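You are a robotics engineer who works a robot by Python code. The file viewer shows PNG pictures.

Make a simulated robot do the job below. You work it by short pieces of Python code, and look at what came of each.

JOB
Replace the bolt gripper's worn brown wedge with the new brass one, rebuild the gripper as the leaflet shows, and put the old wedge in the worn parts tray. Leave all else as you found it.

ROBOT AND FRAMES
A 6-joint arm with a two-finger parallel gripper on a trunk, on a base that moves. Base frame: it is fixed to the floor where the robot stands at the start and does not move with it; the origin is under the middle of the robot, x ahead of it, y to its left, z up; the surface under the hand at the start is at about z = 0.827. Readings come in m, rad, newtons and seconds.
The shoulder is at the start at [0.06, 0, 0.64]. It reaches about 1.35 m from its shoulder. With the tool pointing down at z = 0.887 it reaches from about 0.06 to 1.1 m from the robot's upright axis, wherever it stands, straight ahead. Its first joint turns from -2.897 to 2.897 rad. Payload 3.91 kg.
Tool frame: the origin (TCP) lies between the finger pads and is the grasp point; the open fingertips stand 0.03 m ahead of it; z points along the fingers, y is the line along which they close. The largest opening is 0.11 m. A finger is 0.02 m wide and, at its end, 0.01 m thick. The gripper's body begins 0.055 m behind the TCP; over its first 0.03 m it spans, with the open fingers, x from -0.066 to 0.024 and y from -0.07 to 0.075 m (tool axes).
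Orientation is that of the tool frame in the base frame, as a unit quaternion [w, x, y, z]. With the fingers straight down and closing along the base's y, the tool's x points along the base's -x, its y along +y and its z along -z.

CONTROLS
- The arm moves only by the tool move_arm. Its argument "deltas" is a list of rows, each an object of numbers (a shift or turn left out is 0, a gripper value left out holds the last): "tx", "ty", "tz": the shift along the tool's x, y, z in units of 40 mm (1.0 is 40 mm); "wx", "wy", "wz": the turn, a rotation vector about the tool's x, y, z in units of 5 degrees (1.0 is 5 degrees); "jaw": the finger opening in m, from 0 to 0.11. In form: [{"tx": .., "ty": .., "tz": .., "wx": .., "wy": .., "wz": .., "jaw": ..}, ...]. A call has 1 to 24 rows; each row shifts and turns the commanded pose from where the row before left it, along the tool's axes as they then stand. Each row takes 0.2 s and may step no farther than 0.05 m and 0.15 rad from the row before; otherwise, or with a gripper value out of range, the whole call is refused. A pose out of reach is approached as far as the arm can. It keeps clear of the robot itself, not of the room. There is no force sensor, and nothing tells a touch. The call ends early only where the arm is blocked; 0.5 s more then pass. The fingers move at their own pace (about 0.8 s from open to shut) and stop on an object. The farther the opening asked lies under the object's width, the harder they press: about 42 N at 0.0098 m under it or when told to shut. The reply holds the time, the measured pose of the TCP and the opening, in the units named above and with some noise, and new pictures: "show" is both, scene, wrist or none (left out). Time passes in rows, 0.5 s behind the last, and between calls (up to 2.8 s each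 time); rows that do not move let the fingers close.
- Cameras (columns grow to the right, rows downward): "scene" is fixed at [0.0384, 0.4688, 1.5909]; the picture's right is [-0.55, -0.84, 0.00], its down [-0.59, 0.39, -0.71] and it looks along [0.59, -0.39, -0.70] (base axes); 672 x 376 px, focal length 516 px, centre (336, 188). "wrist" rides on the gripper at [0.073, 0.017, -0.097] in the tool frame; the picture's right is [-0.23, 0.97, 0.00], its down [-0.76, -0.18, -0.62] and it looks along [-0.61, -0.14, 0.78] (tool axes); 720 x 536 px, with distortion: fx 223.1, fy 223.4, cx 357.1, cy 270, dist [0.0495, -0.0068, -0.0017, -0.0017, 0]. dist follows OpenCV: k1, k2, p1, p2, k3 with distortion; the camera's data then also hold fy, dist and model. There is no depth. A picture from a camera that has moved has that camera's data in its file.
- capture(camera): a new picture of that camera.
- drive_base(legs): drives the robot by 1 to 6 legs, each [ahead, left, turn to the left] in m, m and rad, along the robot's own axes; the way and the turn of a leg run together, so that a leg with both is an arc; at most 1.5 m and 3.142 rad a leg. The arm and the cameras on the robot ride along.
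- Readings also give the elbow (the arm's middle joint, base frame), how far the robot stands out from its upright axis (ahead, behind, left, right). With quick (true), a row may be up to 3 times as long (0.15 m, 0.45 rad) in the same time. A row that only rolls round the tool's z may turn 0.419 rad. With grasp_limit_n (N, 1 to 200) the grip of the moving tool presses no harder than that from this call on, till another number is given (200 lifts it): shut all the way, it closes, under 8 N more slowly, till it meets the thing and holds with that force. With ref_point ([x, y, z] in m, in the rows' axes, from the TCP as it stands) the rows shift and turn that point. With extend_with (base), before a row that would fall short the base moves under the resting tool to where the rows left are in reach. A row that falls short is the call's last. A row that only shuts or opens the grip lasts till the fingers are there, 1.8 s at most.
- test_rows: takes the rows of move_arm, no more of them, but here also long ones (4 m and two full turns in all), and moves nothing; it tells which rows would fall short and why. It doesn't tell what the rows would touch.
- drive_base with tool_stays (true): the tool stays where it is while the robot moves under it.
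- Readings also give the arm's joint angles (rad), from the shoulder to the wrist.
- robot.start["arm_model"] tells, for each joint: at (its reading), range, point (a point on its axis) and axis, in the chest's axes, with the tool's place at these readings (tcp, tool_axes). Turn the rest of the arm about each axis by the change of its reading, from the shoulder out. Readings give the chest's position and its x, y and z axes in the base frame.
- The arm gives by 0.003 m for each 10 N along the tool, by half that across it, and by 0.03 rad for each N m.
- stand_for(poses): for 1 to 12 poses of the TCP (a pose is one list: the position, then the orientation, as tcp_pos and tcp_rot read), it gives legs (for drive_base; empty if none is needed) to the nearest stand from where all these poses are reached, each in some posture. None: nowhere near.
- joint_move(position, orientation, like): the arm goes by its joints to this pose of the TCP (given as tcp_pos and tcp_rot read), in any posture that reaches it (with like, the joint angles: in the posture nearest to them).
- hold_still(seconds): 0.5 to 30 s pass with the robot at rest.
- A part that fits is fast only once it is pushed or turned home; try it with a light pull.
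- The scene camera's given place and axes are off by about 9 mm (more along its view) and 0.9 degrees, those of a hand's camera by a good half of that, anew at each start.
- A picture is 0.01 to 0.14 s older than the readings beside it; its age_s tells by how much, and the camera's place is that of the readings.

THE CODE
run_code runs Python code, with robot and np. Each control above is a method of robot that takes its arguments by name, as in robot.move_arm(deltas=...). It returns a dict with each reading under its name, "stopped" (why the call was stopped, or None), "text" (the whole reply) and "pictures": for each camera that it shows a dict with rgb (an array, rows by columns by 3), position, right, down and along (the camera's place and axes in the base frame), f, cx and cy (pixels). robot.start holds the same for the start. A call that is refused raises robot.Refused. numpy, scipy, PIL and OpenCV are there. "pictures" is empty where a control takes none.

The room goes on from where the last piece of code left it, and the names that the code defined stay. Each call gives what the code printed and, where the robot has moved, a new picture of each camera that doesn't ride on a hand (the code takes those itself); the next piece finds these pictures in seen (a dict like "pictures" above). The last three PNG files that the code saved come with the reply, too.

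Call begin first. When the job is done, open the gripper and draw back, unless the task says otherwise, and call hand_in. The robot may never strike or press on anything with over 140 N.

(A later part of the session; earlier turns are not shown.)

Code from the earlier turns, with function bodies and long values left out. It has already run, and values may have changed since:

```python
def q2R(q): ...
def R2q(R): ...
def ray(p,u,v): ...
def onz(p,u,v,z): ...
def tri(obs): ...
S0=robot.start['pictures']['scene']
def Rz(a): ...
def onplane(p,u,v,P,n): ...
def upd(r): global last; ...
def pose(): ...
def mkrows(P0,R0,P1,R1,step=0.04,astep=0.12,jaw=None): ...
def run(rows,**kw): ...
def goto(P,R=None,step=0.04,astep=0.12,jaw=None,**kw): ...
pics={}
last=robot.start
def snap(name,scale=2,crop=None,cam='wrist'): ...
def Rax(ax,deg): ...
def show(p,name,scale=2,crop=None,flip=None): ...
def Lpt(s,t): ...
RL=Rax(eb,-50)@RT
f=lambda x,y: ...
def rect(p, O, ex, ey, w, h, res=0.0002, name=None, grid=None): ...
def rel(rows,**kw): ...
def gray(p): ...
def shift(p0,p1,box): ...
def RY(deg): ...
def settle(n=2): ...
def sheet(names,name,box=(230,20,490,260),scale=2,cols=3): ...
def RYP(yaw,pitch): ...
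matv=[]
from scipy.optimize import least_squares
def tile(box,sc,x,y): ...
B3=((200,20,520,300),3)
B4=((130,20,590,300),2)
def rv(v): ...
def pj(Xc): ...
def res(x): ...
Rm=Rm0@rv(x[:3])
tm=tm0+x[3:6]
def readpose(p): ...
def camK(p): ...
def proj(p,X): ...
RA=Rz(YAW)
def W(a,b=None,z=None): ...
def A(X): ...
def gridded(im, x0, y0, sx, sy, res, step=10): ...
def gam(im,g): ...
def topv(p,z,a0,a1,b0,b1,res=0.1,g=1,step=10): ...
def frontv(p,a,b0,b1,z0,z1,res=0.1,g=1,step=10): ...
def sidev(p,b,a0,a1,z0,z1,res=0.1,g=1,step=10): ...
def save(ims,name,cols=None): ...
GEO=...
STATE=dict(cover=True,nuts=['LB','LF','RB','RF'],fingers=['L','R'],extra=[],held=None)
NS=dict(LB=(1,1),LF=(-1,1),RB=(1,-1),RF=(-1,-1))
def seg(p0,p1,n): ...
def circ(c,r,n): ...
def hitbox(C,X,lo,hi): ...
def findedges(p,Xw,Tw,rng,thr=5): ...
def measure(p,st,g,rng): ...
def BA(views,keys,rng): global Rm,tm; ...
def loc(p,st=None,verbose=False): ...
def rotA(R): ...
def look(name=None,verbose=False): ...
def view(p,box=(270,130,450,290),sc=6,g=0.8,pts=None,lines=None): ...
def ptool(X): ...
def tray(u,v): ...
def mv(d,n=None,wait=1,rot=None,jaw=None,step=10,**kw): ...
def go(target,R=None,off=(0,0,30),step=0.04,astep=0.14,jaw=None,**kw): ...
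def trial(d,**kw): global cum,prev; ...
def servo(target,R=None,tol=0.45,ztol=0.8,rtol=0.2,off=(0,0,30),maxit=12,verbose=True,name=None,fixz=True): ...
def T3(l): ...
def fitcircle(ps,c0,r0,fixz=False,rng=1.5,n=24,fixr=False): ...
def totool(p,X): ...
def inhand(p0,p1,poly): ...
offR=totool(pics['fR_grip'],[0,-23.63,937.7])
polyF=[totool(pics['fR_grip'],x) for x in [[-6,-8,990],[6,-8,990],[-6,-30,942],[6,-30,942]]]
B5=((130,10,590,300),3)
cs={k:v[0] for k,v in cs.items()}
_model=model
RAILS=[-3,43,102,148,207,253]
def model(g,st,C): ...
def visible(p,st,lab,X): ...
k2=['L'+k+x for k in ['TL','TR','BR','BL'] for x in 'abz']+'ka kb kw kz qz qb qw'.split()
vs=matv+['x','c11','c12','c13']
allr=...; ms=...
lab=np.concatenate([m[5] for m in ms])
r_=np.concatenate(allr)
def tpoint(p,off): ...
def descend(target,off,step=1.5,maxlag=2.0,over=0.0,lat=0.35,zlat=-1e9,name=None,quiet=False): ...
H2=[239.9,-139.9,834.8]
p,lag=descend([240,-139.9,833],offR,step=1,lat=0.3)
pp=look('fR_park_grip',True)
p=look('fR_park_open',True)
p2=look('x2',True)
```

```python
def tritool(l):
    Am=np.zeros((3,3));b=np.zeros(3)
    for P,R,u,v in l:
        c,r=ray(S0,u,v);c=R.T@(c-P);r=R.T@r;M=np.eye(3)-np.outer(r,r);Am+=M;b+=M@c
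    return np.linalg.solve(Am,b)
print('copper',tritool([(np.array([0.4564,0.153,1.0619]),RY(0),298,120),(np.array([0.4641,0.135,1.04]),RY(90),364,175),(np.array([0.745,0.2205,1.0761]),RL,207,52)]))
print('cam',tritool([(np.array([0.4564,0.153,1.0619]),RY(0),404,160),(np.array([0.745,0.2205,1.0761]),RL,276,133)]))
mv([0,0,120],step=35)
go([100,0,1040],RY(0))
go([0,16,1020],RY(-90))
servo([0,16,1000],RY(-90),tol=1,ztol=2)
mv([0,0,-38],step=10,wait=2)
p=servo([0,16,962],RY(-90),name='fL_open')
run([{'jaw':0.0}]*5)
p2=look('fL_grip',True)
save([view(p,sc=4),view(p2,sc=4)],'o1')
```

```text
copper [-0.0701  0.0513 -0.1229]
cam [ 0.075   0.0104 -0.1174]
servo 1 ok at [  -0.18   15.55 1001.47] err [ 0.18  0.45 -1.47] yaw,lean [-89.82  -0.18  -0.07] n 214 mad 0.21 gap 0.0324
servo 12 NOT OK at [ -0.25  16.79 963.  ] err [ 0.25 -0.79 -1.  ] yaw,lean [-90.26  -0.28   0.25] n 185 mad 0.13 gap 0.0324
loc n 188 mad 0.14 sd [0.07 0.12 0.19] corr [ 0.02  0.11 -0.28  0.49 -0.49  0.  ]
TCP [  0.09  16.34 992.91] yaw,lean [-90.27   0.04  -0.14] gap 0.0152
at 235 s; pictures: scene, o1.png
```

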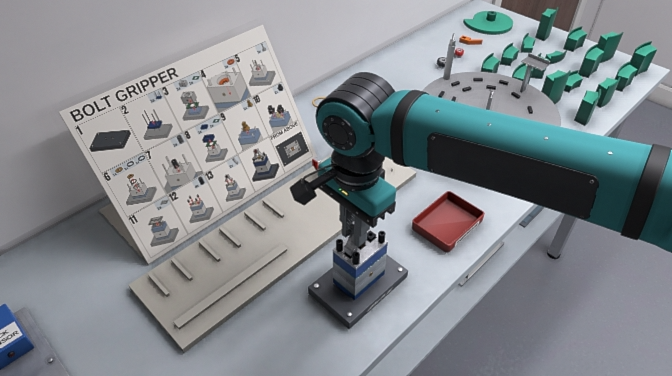

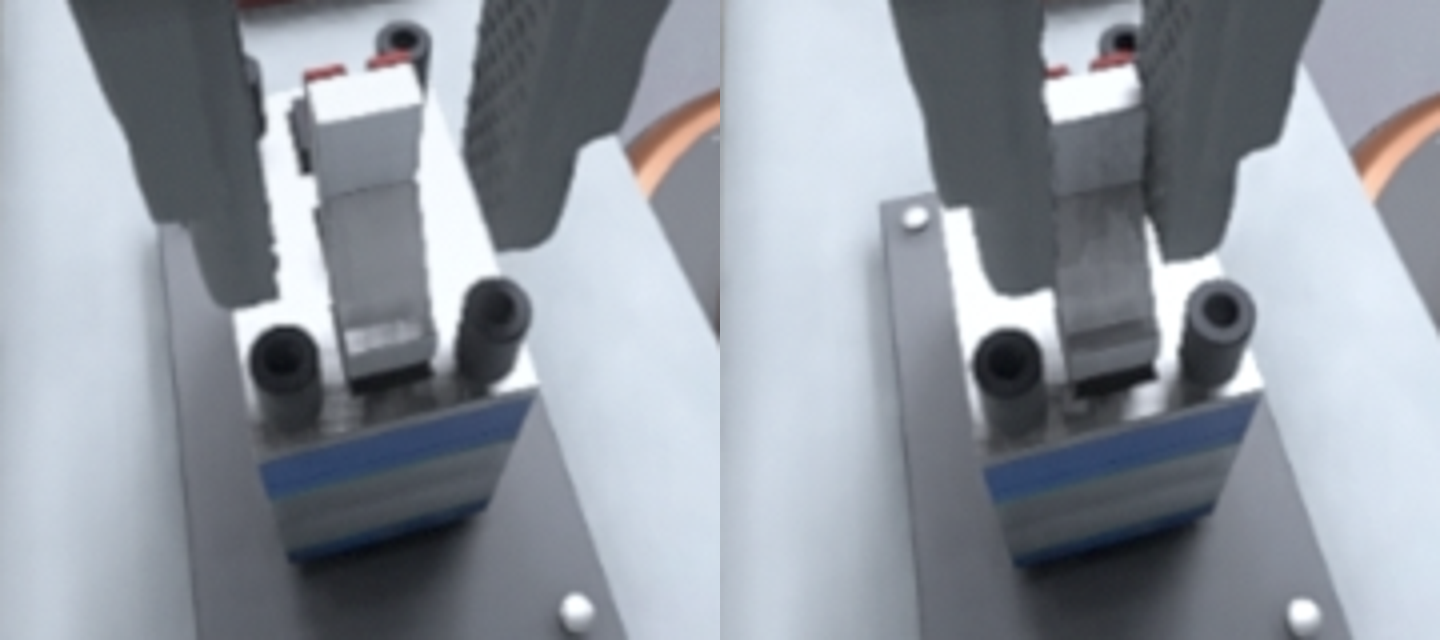

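```python
servo.__defaults__=(None,0.45,0.8,0.35,(0,0,30),12,True,None,True)
def pull(steps,ref=None):
    p=ref or look();z0=A(p['T'][0]);c=0;log=[]
    for d in steps:
        mv([0,0,d],wait=2);c+=d;p=look();X=A(p['T'][0])-z0;log.append(f'{c:g}: {X[2]:.1f} ({X[0]:+.1f},{X[1]:+.1f}) gap {p["gap"]*1000:.1f}')
    print(' | '.join(log));return p,c-X[2]
p,lag=pull([2,2,2,2],pics['fL_grip'])
assert lag<2
mv([0,0,10],step=4);mv([0,0,50],step=15)
STATE['fingers']=[];STATE['held']=([-16,-11,-5],[18,11,64])
p=look('fL_up',True)
mv([0,-60,-8],step=20,wait=2);p1=look('jl1',True)
mv([40,30,0],step=20,wait=2);p2=look('jl2',True)
ps=[p,p1,p2];print(fitcircle(ps,[0,23.7,938],3.0))
save([topv(p,938,-28,28,-5,45,0.08,0.5) for p in ps],'o1')
```

```text
2: 0.3 (-0.3,+0.0) gap 15.2 | 4: 3.5 (-0.8,+0.1) gap 15.2 | 6: 5.1 (-0.3,+0.3) gap 15.2 | 8: 6.9 (-0.7,+0.2) gap 15.2
loc n 138 mad 0.15 sd [0.13 0.18 0.37] corr [ 0.34 -0.78 -0.07  0.83 -0.38 -0.04]
TCP [   0.79   16.33 1059.62] yaw,lean [-90.21   0.1   -0.1 ] gap 0.0152
loc n 184 mad 0.17 sd [0.12 0.12 0.23] corr [ 0.28 -0.91 -0.39 -0.01 -1.4   0.69]
TCP [  -0.28  -44.77 1051.15] yaw,lean [-90.19   0.05  -0.1 ] gap 0.0152
loc n 113 mad 0.15 sd [0.16 0.16 0.32] corr [ 0.24  0.34  0.24 -0.52 -0.63  0.39]
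TCP [  40.88  -14.74 1053.12] yaw,lean [-90.18  -0.02  -0.18] gap 0.0152
(array([ -0.48,  23.38, 937.6 ,   3.28]), np.float64(0.1))
at 243 s; pictures: scene, o1.png
```

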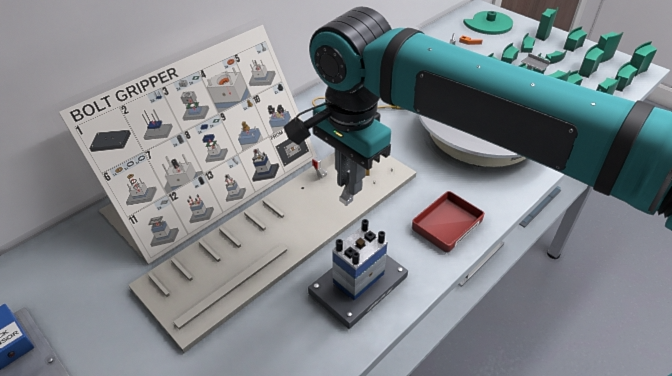

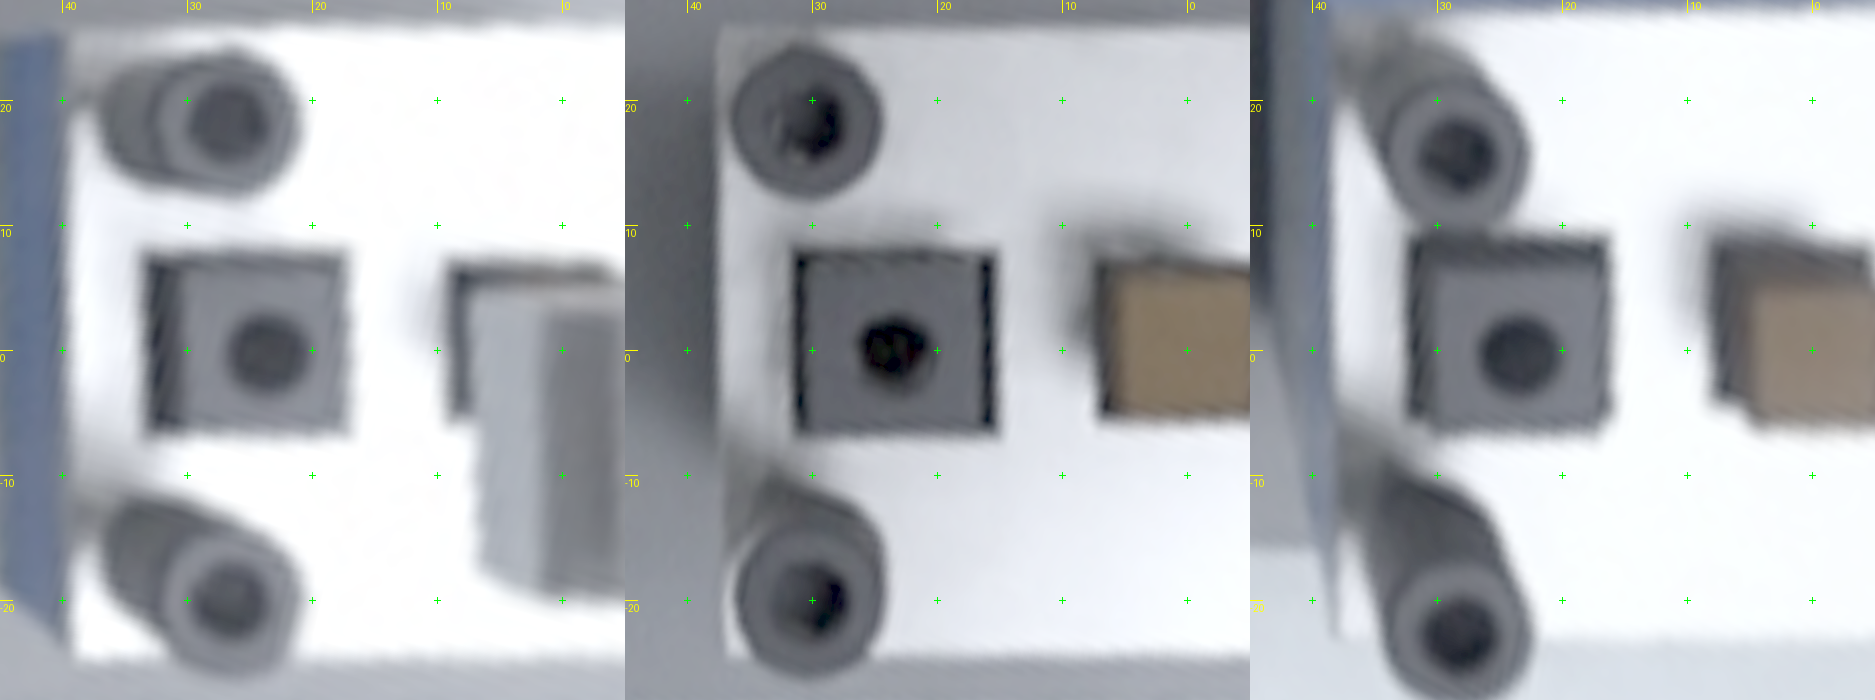

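```python
offL=totool(pics['fL_grip'],[0,23.45,937.7]);print(offL)
polyFL=[totool(pics['fL_grip'],x) for x in [[-5,9,990],[5,9,990],[-5,29,944],[5,29,944]]]
print(inhand(pics['fL_grip'],p2,polyFL))
H1=[239.9,-84.9,834.8]
go([H1[0],H1[1],1000],RY(-90),off=offL)
go([H1[0],H1[1],875],RY(-90),off=offL,step=0.03)
p=servo([H1[0],H1[1],870],RY(-90),off=offL,tol=1,ztol=2)
save(view(p,(130,10,590,300),3,pts=p['edges'][0]),'o2')
go([H1[0],H1[1],849],RY(-90),off=offL,step=0.01)
p=servo([H1[0],H1[1],847],RY(-90),off=offL,tol=0.35)
p,lag=descend(H1,offL,over=1.5)
print(inhand(pics['fL_grip'],p,polyFL))
save(view(p,(130,10,590,300),3,pts=p['edges'][0]),'o1')
```

```text
[ 7.2457 -0.1633 55.1937]
(array([0.12, 0.01], dtype=float32), 0.999)
servo 3 ok at [239.85 -84.67 870.35] err [ 0.05 -0.23 -0.35] yaw,lean [-90.09   0.11   0.01] n 140 mad 0.13 gap 0.0152
servo 3 ok at [239.67 -84.89 847.61] err [ 0.23 -0.01 -0.61] yaw,lean [-90.06  -0.14   0.  ] n 103 mad 0.10 gap 0.0152
240.0,-84.5,846.0(-0.1) | 239.5,-85.8,844.7(+0.1) | 239.7,-84.8,843.2(+0.1) | 240.4,-84.8,842.2(+0.6) | 240.4,-85.2,841.2(+1.1) | 240.0,-85.1,839.5(+0.9) | 240.2,-85.2,838.4(+1.2) | 239.4,-85.1,836.5(+0.9) | 239.3,-85.1,834.9(+0.8) | 239.3,-85.0,834.6(+1.3) lean [-90.06   0.04   0.01] n 90 sd [0.08 0.07 0.11]
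(array([ 4.36, -0.7 ], dtype=float32), 0.976)
at 259 s; pictures: scene, o2.png, o1.png
```

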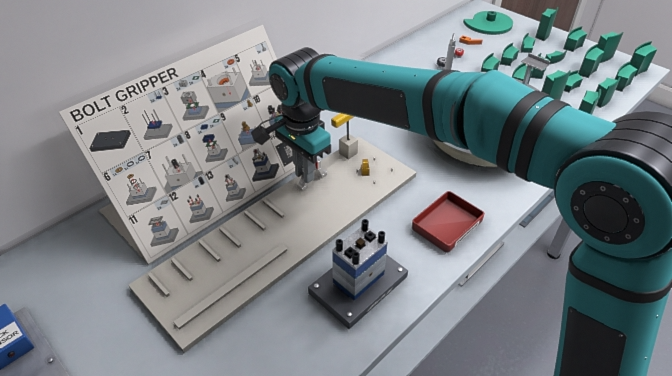

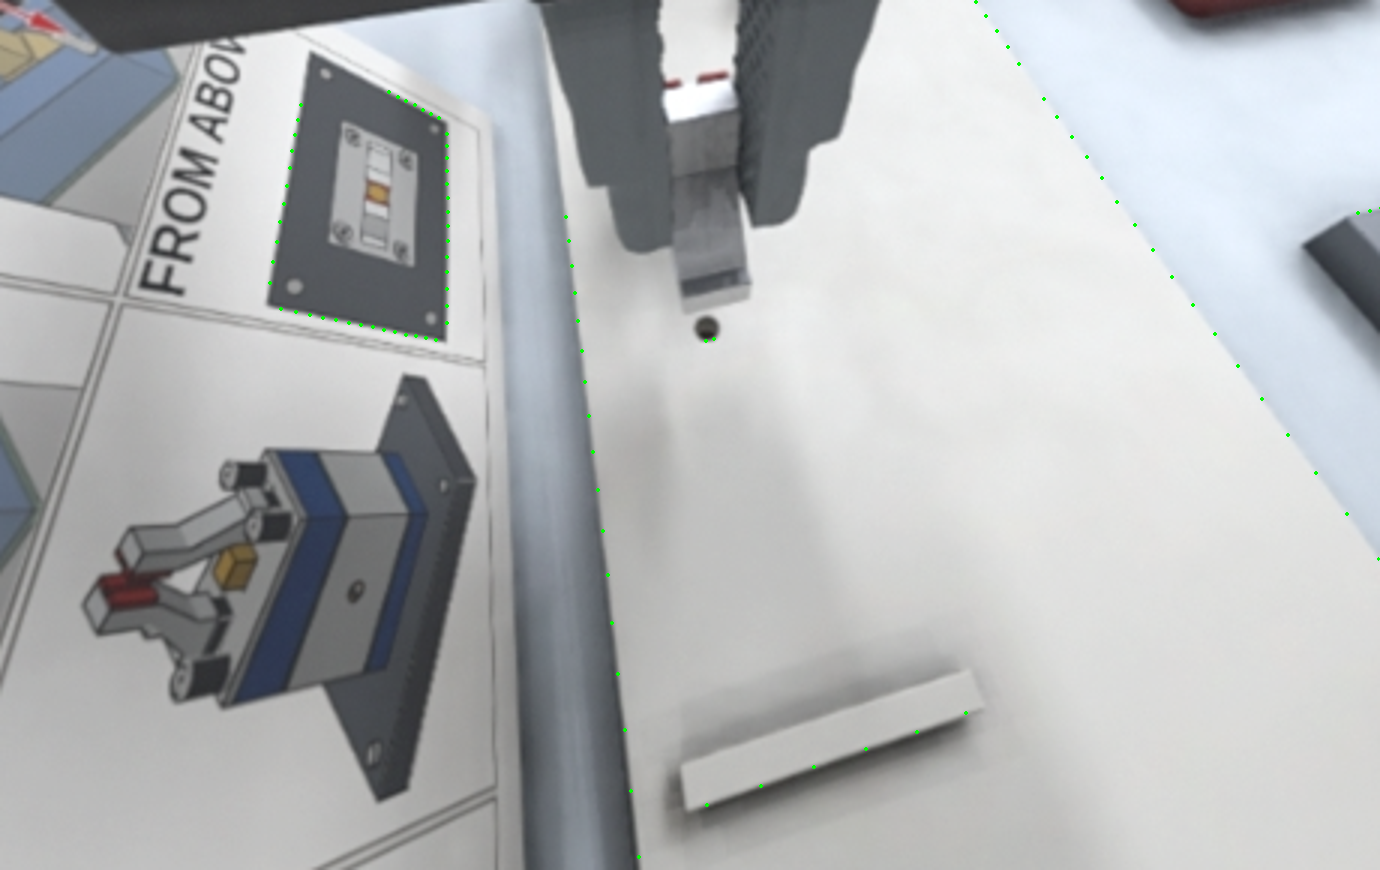

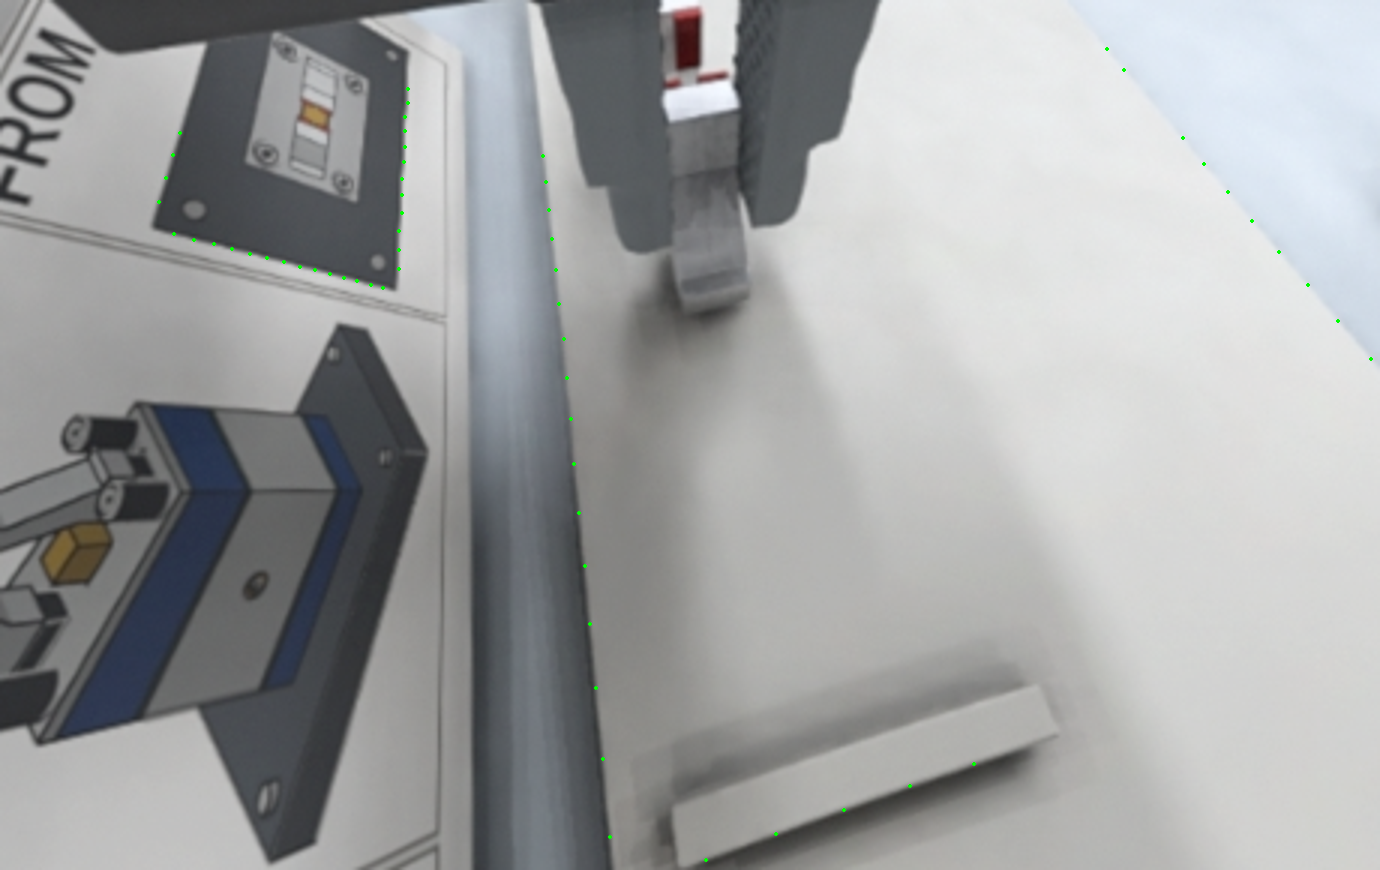

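```python
mv([0,0,0.8],wait=2);pp=look('fL_park_grip',True)
run([{'jaw':0.02}]*2+[{'jaw':0.032}]*3);STATE['held']=None
STATE['extra']['fL']=([230,-107,835],[250,-75,890])
p=look('fL_park_open',True)
mv([0,0,45],step=12);p2=look('x3',True)
mv([0,0,90],step=35)
go([-18,-30,1000],RY(-90),jaw=0.021)
go([-18,-30,962],RY(-90))
servo([-18,-30,957],RY(-90),tol=1,ztol=1.5)
mv([0,0,-16],step=6)
p=servo([-18,-30,941],RY(-90),name='nRF0')
run([{'jaw':0.0}]*4)
p1=look('nRF1',True)
save([view(p2,sc=3,box=(270,100,450,260)),view(p,(320,160,400,240),7,0.5),view(p1,(320,160,400,240),7,0.5)],'o1')
```

```text
loc n 89 mad 0.09 sd [0.08 0.07 0.12] corr [ 0.03  0.13  0.19 -0.26  0.05 -0.01]
TCP [239.67 -92.48 890.3 ] yaw,lean [-90.05  -0.15   0.04] gap 0.0152
loc n 82 mad 0.08 sd [0.09 0.07 0.13] corr [-0.27  0.13  0.58 -0.17 -0.73 -0.53]
TCP [240.33 -92.81 890.31] yaw,lean [-90.05  -0.25   0.02] gap 0.0321
loc n 143 mad 0.12 sd [0.11 0.09 0.12] corr [ 0.22 -0.83  0.78 -0.05  0.22 -0.5 ]
TCP [238.88 -92.85 934.65] yaw,lean [-90.04  -0.22  -0.  ] gap 0.0321
servo 1 ok at [-17.87 -29.09 957.84] err [-0.13 -0.91 -0.84] yaw,lean [-89.69  -0.11  -0.05] n 152 mad 0.21 gap 0.0214
servo 1 ok at [-18.06 -29.69 940.65] err [ 0.06 -0.31  0.35] yaw,lean [-90.18  -0.17  -0.03] n 149 mad 0.20 gap 0.0214
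loc n 137 mad 0.19 sd [0.06 0.08 0.16] corr [ 0.81 -1.53 -0.31 -0.27 -0.51  0.11]
TCP [-17.78 -29.38 970.73] yaw,lean [-90.11  -0.23  -0.03] gap 0.011
at 270 s; pictures: scene, o1.png
```

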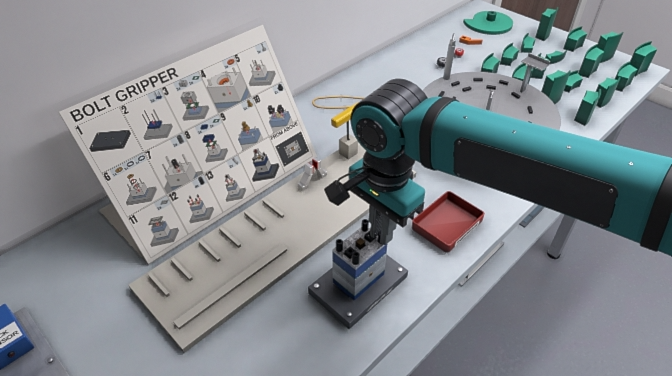

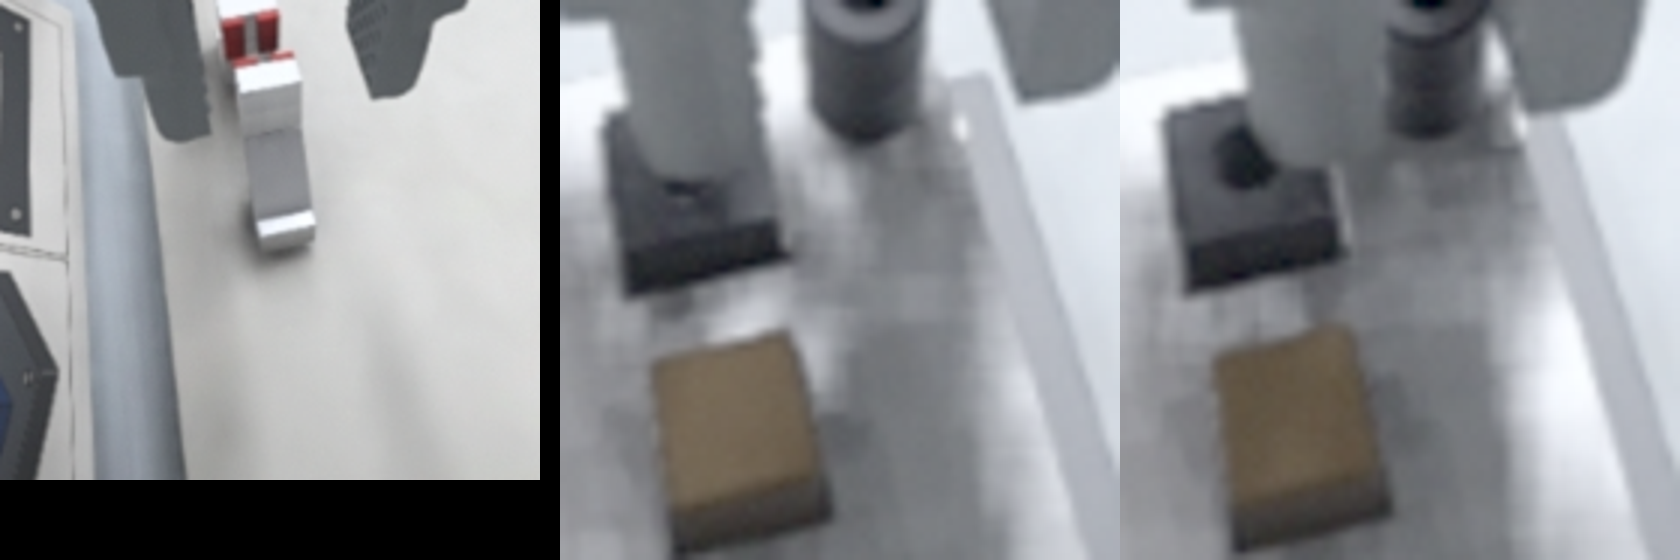

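```python
def turn(deg,rise=0.0,per=15,wait=1,**kw):
    """deg > 0: anticlockwise seen from above; rise in mm"""
    n=int(np.ceil(abs(deg)/per))
    return run([{'wz':-deg/n/5,'tz':-rise/n/40}]*n+[{'tx':0}]*wait,**kw)
def toolv(p,z,w=9,res=0.05,g=0.45,c=(0,0)):
    P,R=p['T'];O=P+R@np.array([c[0]-w,c[1]+w,z])/1000
    return gam(rect(p,O,-R[:,1],R[:,0],2*w/1000,2*w/1000,res/1000),g)
y0=rotA(p1['T'][1])[0];c=0;ims=[toolv(p1,20.3)];ims2=[topv(p1,950.4,-27,-9,-39,-21,0.05,0.45)]
for d in [5,10,15,15]:
    turn(d,per=5,wait=2);c+=d;p=look();print(c,(rotA(p['T'][1])[0]-y0-c).round(2),A(p['T'][0]).round(2),p['gap']);ims.append(toolv(p,20.3));ims2.append(topv(p,950.4,-27,-9,-39,-21,0.05,0.45))
save(ims+ims2,'o1',5)
```

```text
5 -0.15 [-17.94 -29.52 970.52] 0.011
15 0.03 [-17.95 -29.53 970.56] 0.011
30 -0.07 [-17.85 -29.61 970.5 ] 0.011
45 -0.04 [-18.34 -29.71 970.94] 0.011
at 274 s; pictures: scene, o1.png
```

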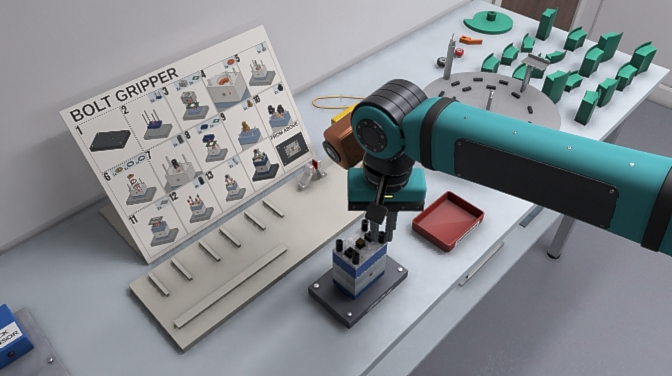

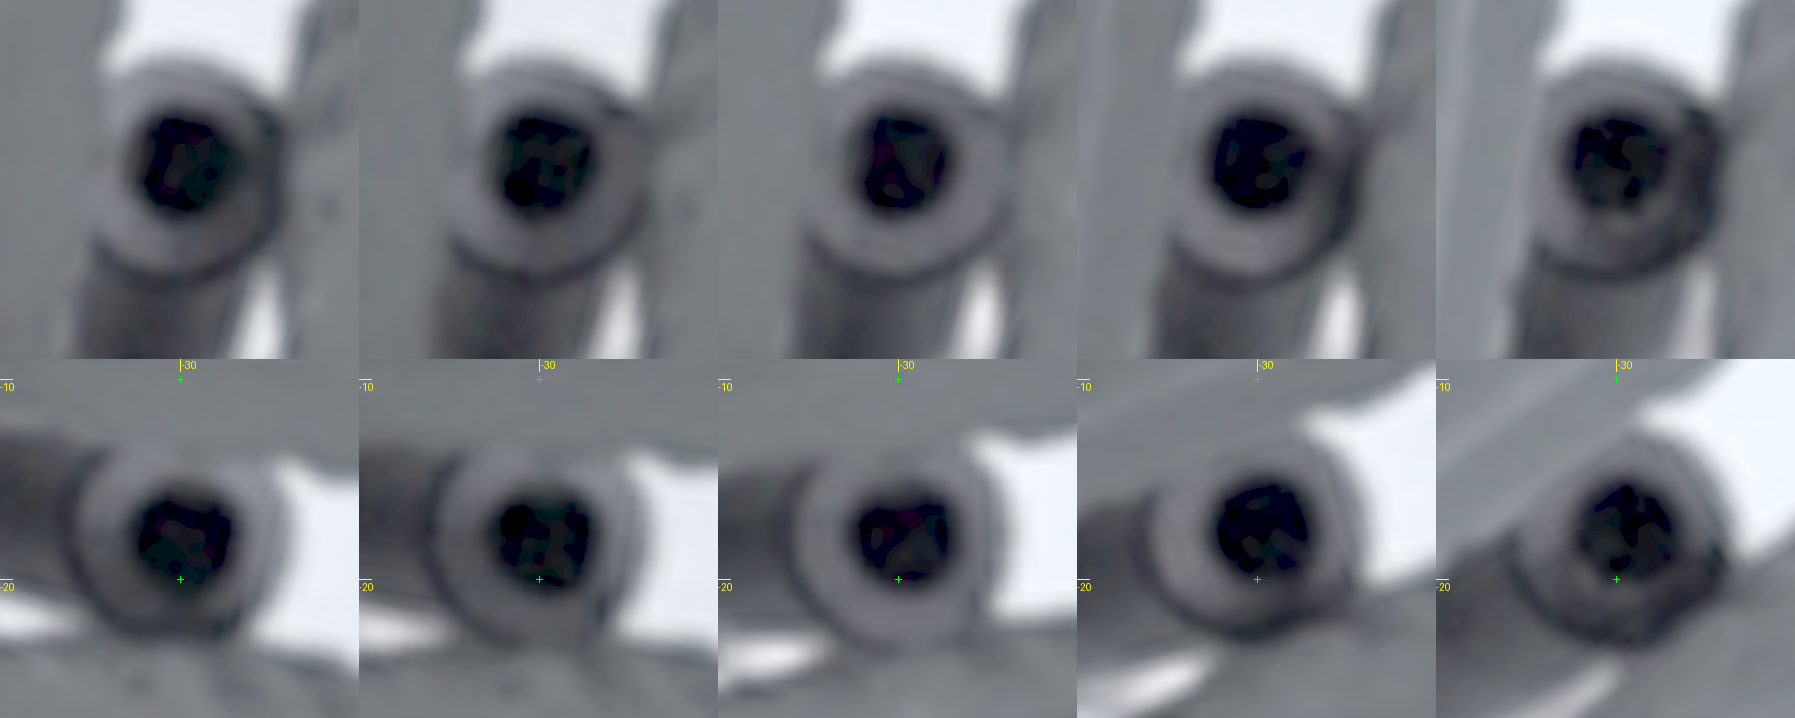

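```python
ims=[]
for d in [50,50,50,50]:
    turn(d,per=12.5,wait=2);c+=d;p=look();print(c,((rotA(p['T'][1])[0]-y0-c+180)%360-180).round(2),A(p['T'][0]).round(2),p['gap'],last['joint angles'][-1]);ims.append(toolv(p,20.3))
run([{'jaw':0.021}]*3)
pa=look('nRF2',True)
STATE['nuts']=['LB','LF','RB'];STATE['extra']['nRF']=([-25,-37,931],[-11,-23,962])
turn(-155,per=20,wait=2);pb=look('nRF3',True)
turn(-90,per=20,wait=2);pc=look('nRF4',True)
print(fitcircle([pa,pb,pc],[-18,-30,951],2.9))
save(ims+[topv(q,950.4,-27,-9,-39,-21,0.05,0.45) for q in (pics['nRF0'],pa,pb,pc)],'o1',4)
save([frontv(pb,-18,-45,45,925,965,0.08,0.6,5),sidev(pc,-30,-45,45,925,965,0.08,0.6,5),sidev(pics['nRF0'],-30,-45,45,925,965,0.08,0.6,5)],'o2',1)
```

```text
95 0.02 [-18.3  -29.91 970.65] 0.011 0.014
145 0.12 [-17.94 -30.02 970.99] 0.011 -0.862
195 0.04 [-17.67 -30.22 971.11] 0.011 -1.733
245 0.21 [-18.11 -29.86 971.05] 0.011 -2.611
loc n 186 mad 0.26 sd [0.1  0.1  0.15] corr [ 0.87 -0.41  0.3   0.04 -0.79 -0.33]
TCP [-18.79 -29.04 969.96] yaw,lean [155.12   0.1   -0.11] gap 0.0209
loc n 157 mad 0.22 sd [0.11 0.1  0.19] corr [-0.1  -0.65  0.67 -0.24 -0.01 -0.11]
TCP [-17.39 -29.56 969.47] yaw,lean [-0.21 -0.15  0.31] gap 0.0209
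loc n 119 mad 0.18 sd [0.08 0.1  0.17] corr [ 0.02  1.28  0.33 -0.92 -0.18  0.2 ]
TCP [-18.24 -29.69 971.08] yaw,lean [-90.16   0.04  -0.04] gap 0.0209
(array([-18.41, -29.95, 951.04,   2.88]), np.float64(0.15))
at 284 s; pictures: scene, o1.png, o2.png
```

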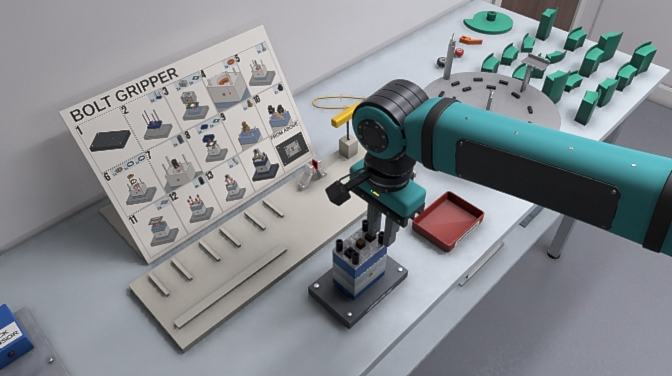

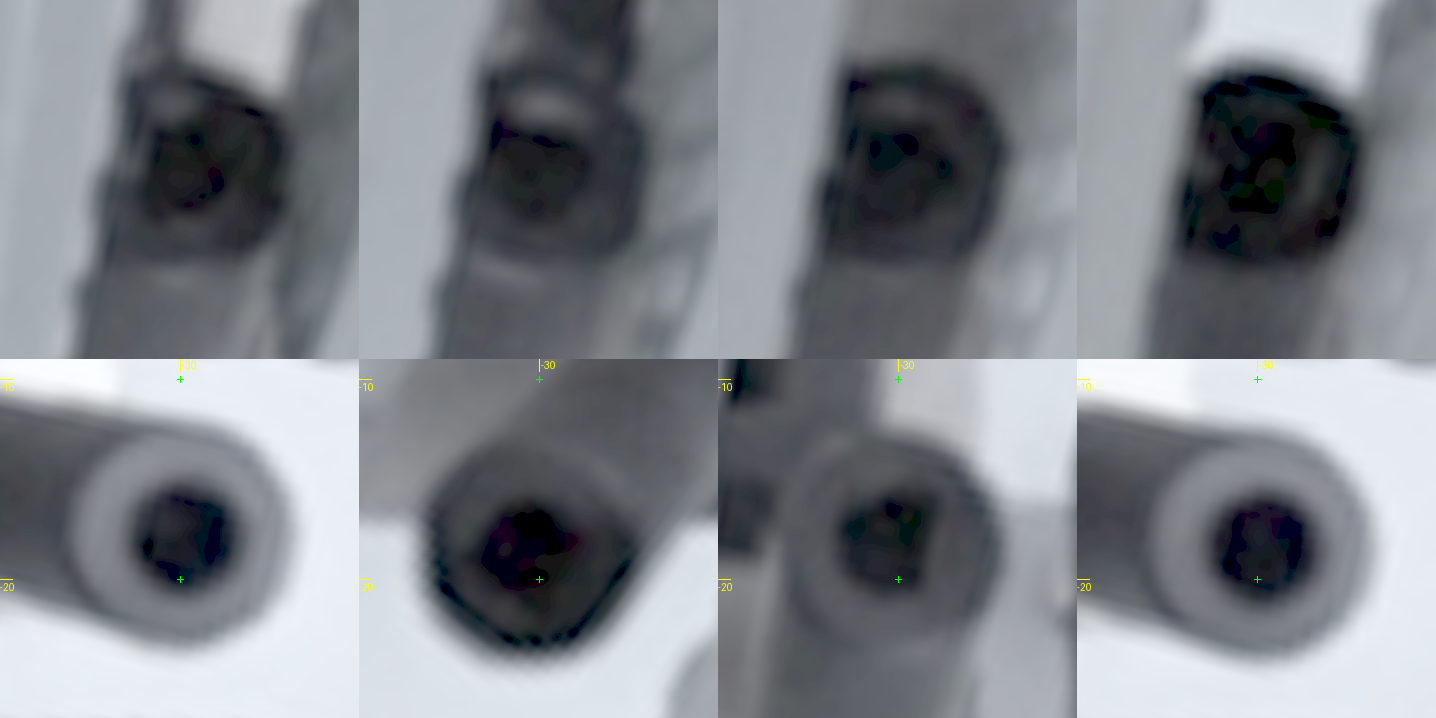

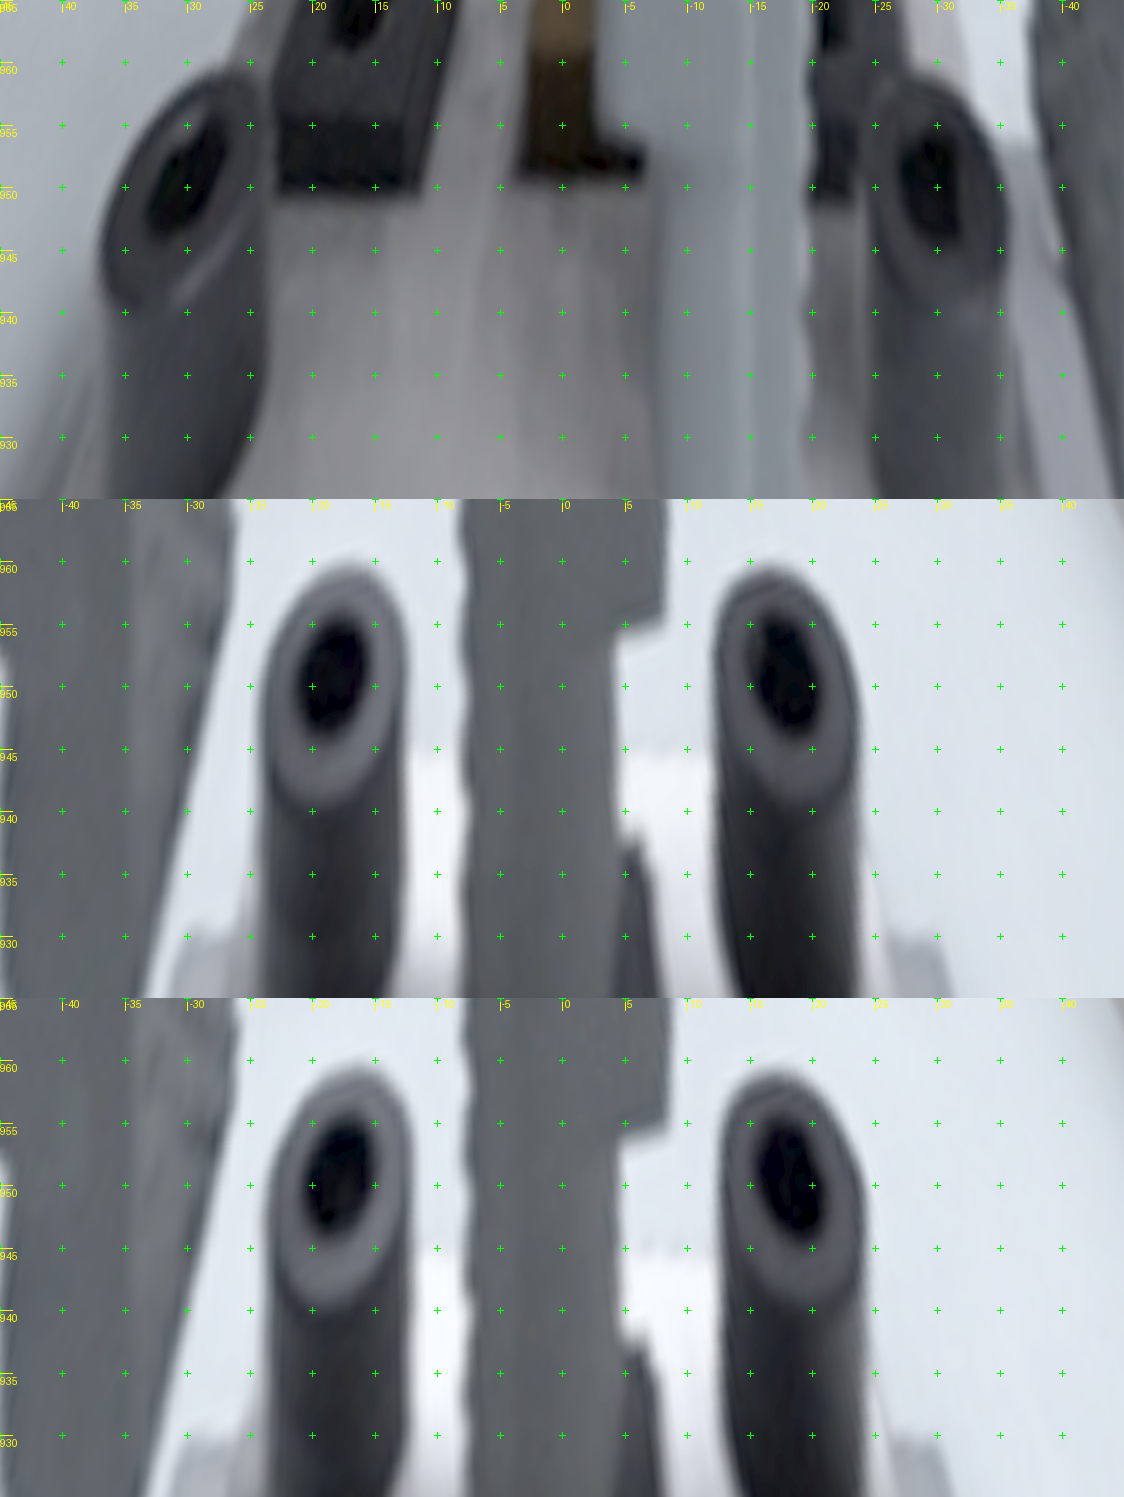

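```python
def yawnow():
    y=rotA(pose()[1])[0];j=-np.degrees(last['joint angles'][-1])
    return y+360*np.round((j-y)/360)
def turnto(y,per=22,**kw):
    d=y-yawnow()
    if abs(d)>0.3: return turn(d,per=per,**kw)
def tipz(p): return tpoint(p,(0,0,30))
def stroke_out(nn,ztip,rise=0.75,test=True):
    a,b=NS[nn][0]*18,NS[nn][1]*30
    if last['finger_gap']<0.016: run([{'jaw':0.02}]*3)
    turnto(-158)
    p0=servo([a,b,ztip],RY(-158),tol=0.7,ztol=0.8,maxit=4,verbose=False,name='s_open')
    run([{'jaw':0.0}]*3);p1=look('s_grip')
    turn(326,rise,per=16,wait=2);p2=look('s_end')
    s=f'open {tipz(p0).round(1)} grip {tipz(p1).round(1)} end {tipz(p2).round(1)} yaw {rotA(p2["T"][1])[0]:.1f} gap {p2["gap"]*1000:.1f}'
    free=False
    if test:
        mv([0,0,3],wait=2);p3=look('s_pull');dz=tipz(p3)[2]-tipz(p2)[2];s+=f' pull {dz:.2f}'
        free=dz>1.6
        if not free: mv([0,0,-3],wait=1)
    print(s);return free,tipz(p2)[2]-tipz(p1)[2]
zt=941.2;ims=[]
for i in range(3):
    free,dz=stroke_out('RF',zt);zt+=0.75;ims.append(topv(pics['s_open'],950.4,-27,-9,-39,-21,0.05,0.45))
    if free: break
save(ims,'o1')
```

```text
open [-18.1 -30.3 940.8] grip [-17.8 -29.8 941. ] end [-17.8 -29.7 941.4] yaw 168.3 gap 10.9 pull 1.08
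open [-18.2 -30.2 941.3] grip [-18.  -30.2 941.3] end [-18.  -30.  941.9] yaw 168.1 gap 10.6 pull 0.13
open [-18.  -30.  942.4] grip [-17.9 -30.  942.3] end [-17.9 -29.9 943. ] yaw 168.1 gap 11.0 pull -0.06
at 318 s; pictures: scene, o1.png
```

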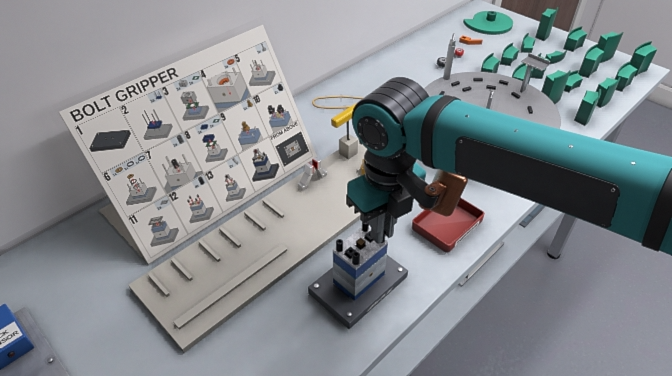

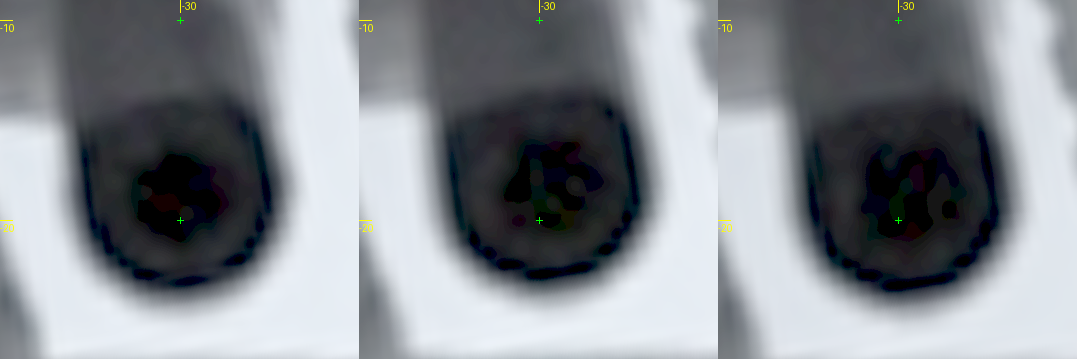

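```python
def fitcyl(ps,c0,r0=5.65,L=17,rng=2.0,socket=False,masks=True,verbose=True,tilt=False):
    """top centre (and lean) of an upright nut from its far rim and side outlines"""
    x=np.r_[c0,r0,0,0].astype(float)
    Cs=[A(p['T'][0]+p['T'][1]@tm) for p in ps]
    def pts(x,C):
        d=C[:2]-np.array(c0[:2]);el=np.linalg.norm(d)/(C[2]-c0[2]);th=np.arctan2(-d[1],-d[0])+np.linspace(-1.35,1.35,13)
        X=x[:3]+x[3]*np.c_[np.cos(th),np.sin(th),0*th];T=np.c_[-np.sin(th),np.cos(th),0*th]
        if el>0.3:
            d=d/np.linalg.norm(d);pp=np.array([-d[1],d[0],0]);ax=np.array([x[4],x[5],1.])
            for s_ in(-1,1):
                a_,t_=seg(x[:3]+s_*pp*x[3]-2*ax,x[:3]+s_*pp*x[3]-L*ax,7);X=np.vstack([X,a_]);T=np.vstack([T,t_])
        return X,T
    for it in range(4):
        M=[]
        for p,C in zip(ps,Cs):
            X,T=pts(x,C);q,nn,ok,b=findedges(p,W(X),T@RA.T,rng if it<2 else 1.2,thr=5)
            st=dict(p['st']);st['extra']=[];st['nuts']=[];st['held']=None
            ok&=visible(p,st,np.array(['top']*len(X)),X);M.append((q,nn,ok))
        def F(y): return np.concatenate([((proj(p,W(pts(y,C)[0]))-q)*nn).sum(1)[ok] for p,C,(q,nn,ok) in zip(ps,Cs,M)]+[[(y[2]-c0[2])*0.01,(y[3]-r0)*3,y[4]*(1 if tilt else 300),y[5]*(1 if tilt else 300)]])
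        s=least_squares(F,x,loss='cauchy',f_scale=0.3);x=s.x
    if verbose: print('nut top',x[:3].round(2),'r %.2f'%x[3],'lean',np.degrees(x[4:]).round(1),'n',len(s.fun),'mad %.2f'%np.median(np.abs(s.fun)))
    return x
run([{'jaw':0.035}]*3) if False else None
run([{'jaw':0.02}]*3);mv([0,0,20],step=8);run([{'jaw':0.06}]*3)
ps=[]
for y in (160,70,-20,-110):
    turnto(y,wait=2);ps.append(look(f'h{y}'))
for nn in ['RF','RB','LF']: fitcyl(ps,[NS[nn][0]*18,NS[nn][1]*30,951 if nn=='RF' else 950.4])
save([topv(q,950.4,-30,30,-45,-15,0.08,0.5) for q in ps],'o1')
```

```text
nut top [-17.92 -30.13 953.28] r 5.66 lean [-0.  0.] n 104 mad 0.14
nut top [ 18.09 -30.08 950.37] r 5.76 lean [-0.  0.] n 84 mad 0.11
nut top [-17.92  29.87 950.74] r 5.67 lean [-0.  0.] n 53 mad 0.15
at 327 s; pictures: scene, o1.png
```

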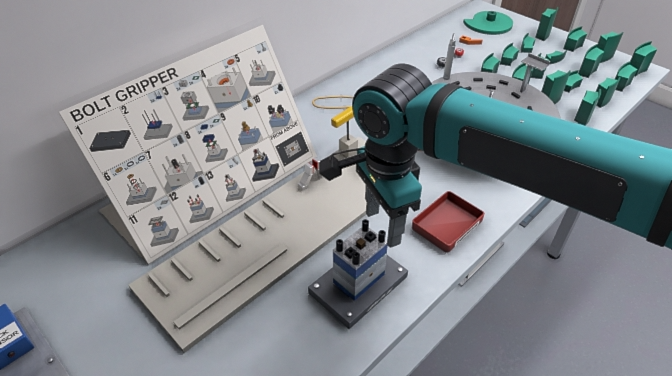

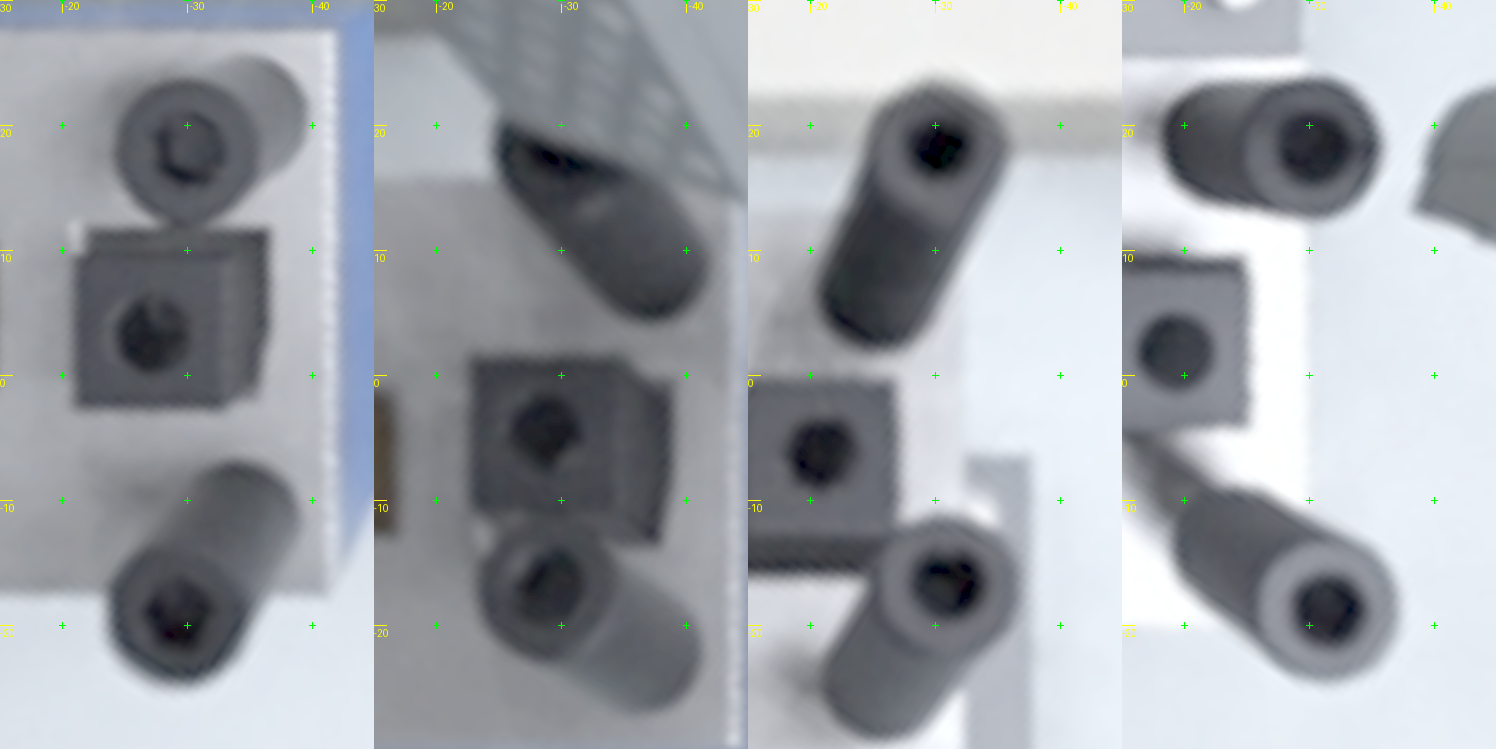

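```python
run([{'jaw':0.02}]*4);turnto(-158);mv([0,0,-19],step=7)
zt=943.6;nst=0
for i in range(8):
    free,dz=stroke_out('RF',zt);zt+=0.72;nst+=1
    if free: break
print(free,nst)
save(view(pics['s_pull'],(300,160,420,270),7,0.5),'o1')
```

```text
open [-18.1 -30.  943.1] grip [-17.8 -30.1 943.4] end [-18.3 -30.1 943.9] yaw 167.9 gap 10.9 pull 2.84
True 1
at 339 s; pictures: scene, o1.png
```

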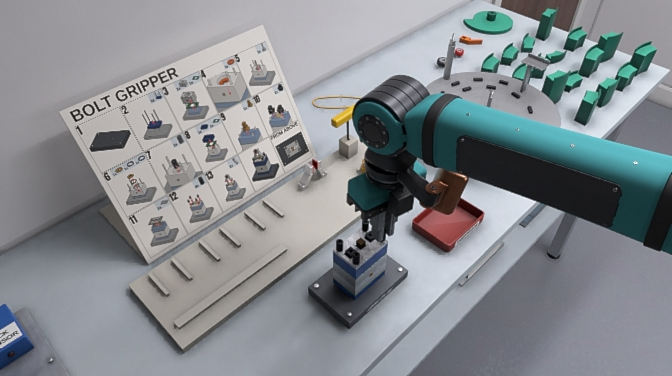

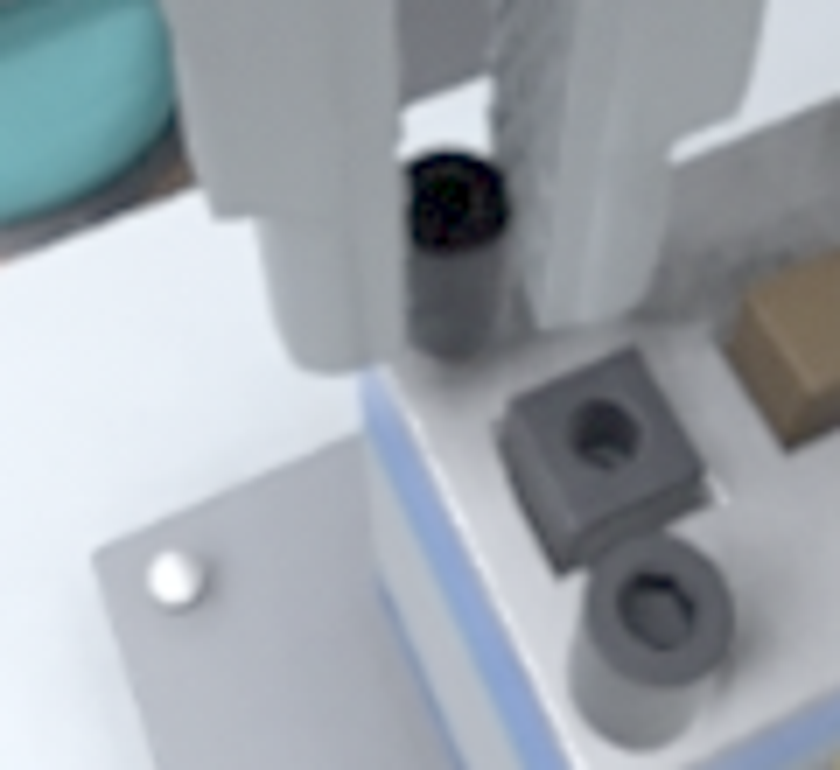

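```python
p,lag=pull([2,3,3])
assert lag<2
mv([0,0,25],step=10)
STATE['extra'].pop('nRF');STATE['held']=([-8,-8,17],[8,8,43])
ps=[]
for y in (160,70,-20):
    turnto(y,wait=2);ps.append(look(f'h{y}'))
save([view(q,(300,130,420,250),5,0.6) for q in ps],'o1')
save([frontv(ps[2],-18,-45,-15,920,950,0.05,0.7,5),sidev(ps[1],-30,-33,-3,920,950,0.05,0.7,5),toolv(ps[2],20.3,w=15)],'o2')
```

```text
2: 2.0 (+0.2,+0.7) gap 10.9 | 5: 5.5 (+0.7,+1.3) gap 10.9 | 8: 8.9 (+1.1,+1.4) gap 10.9
at 346 s; pictures: scene, o1.png, o2.png
```

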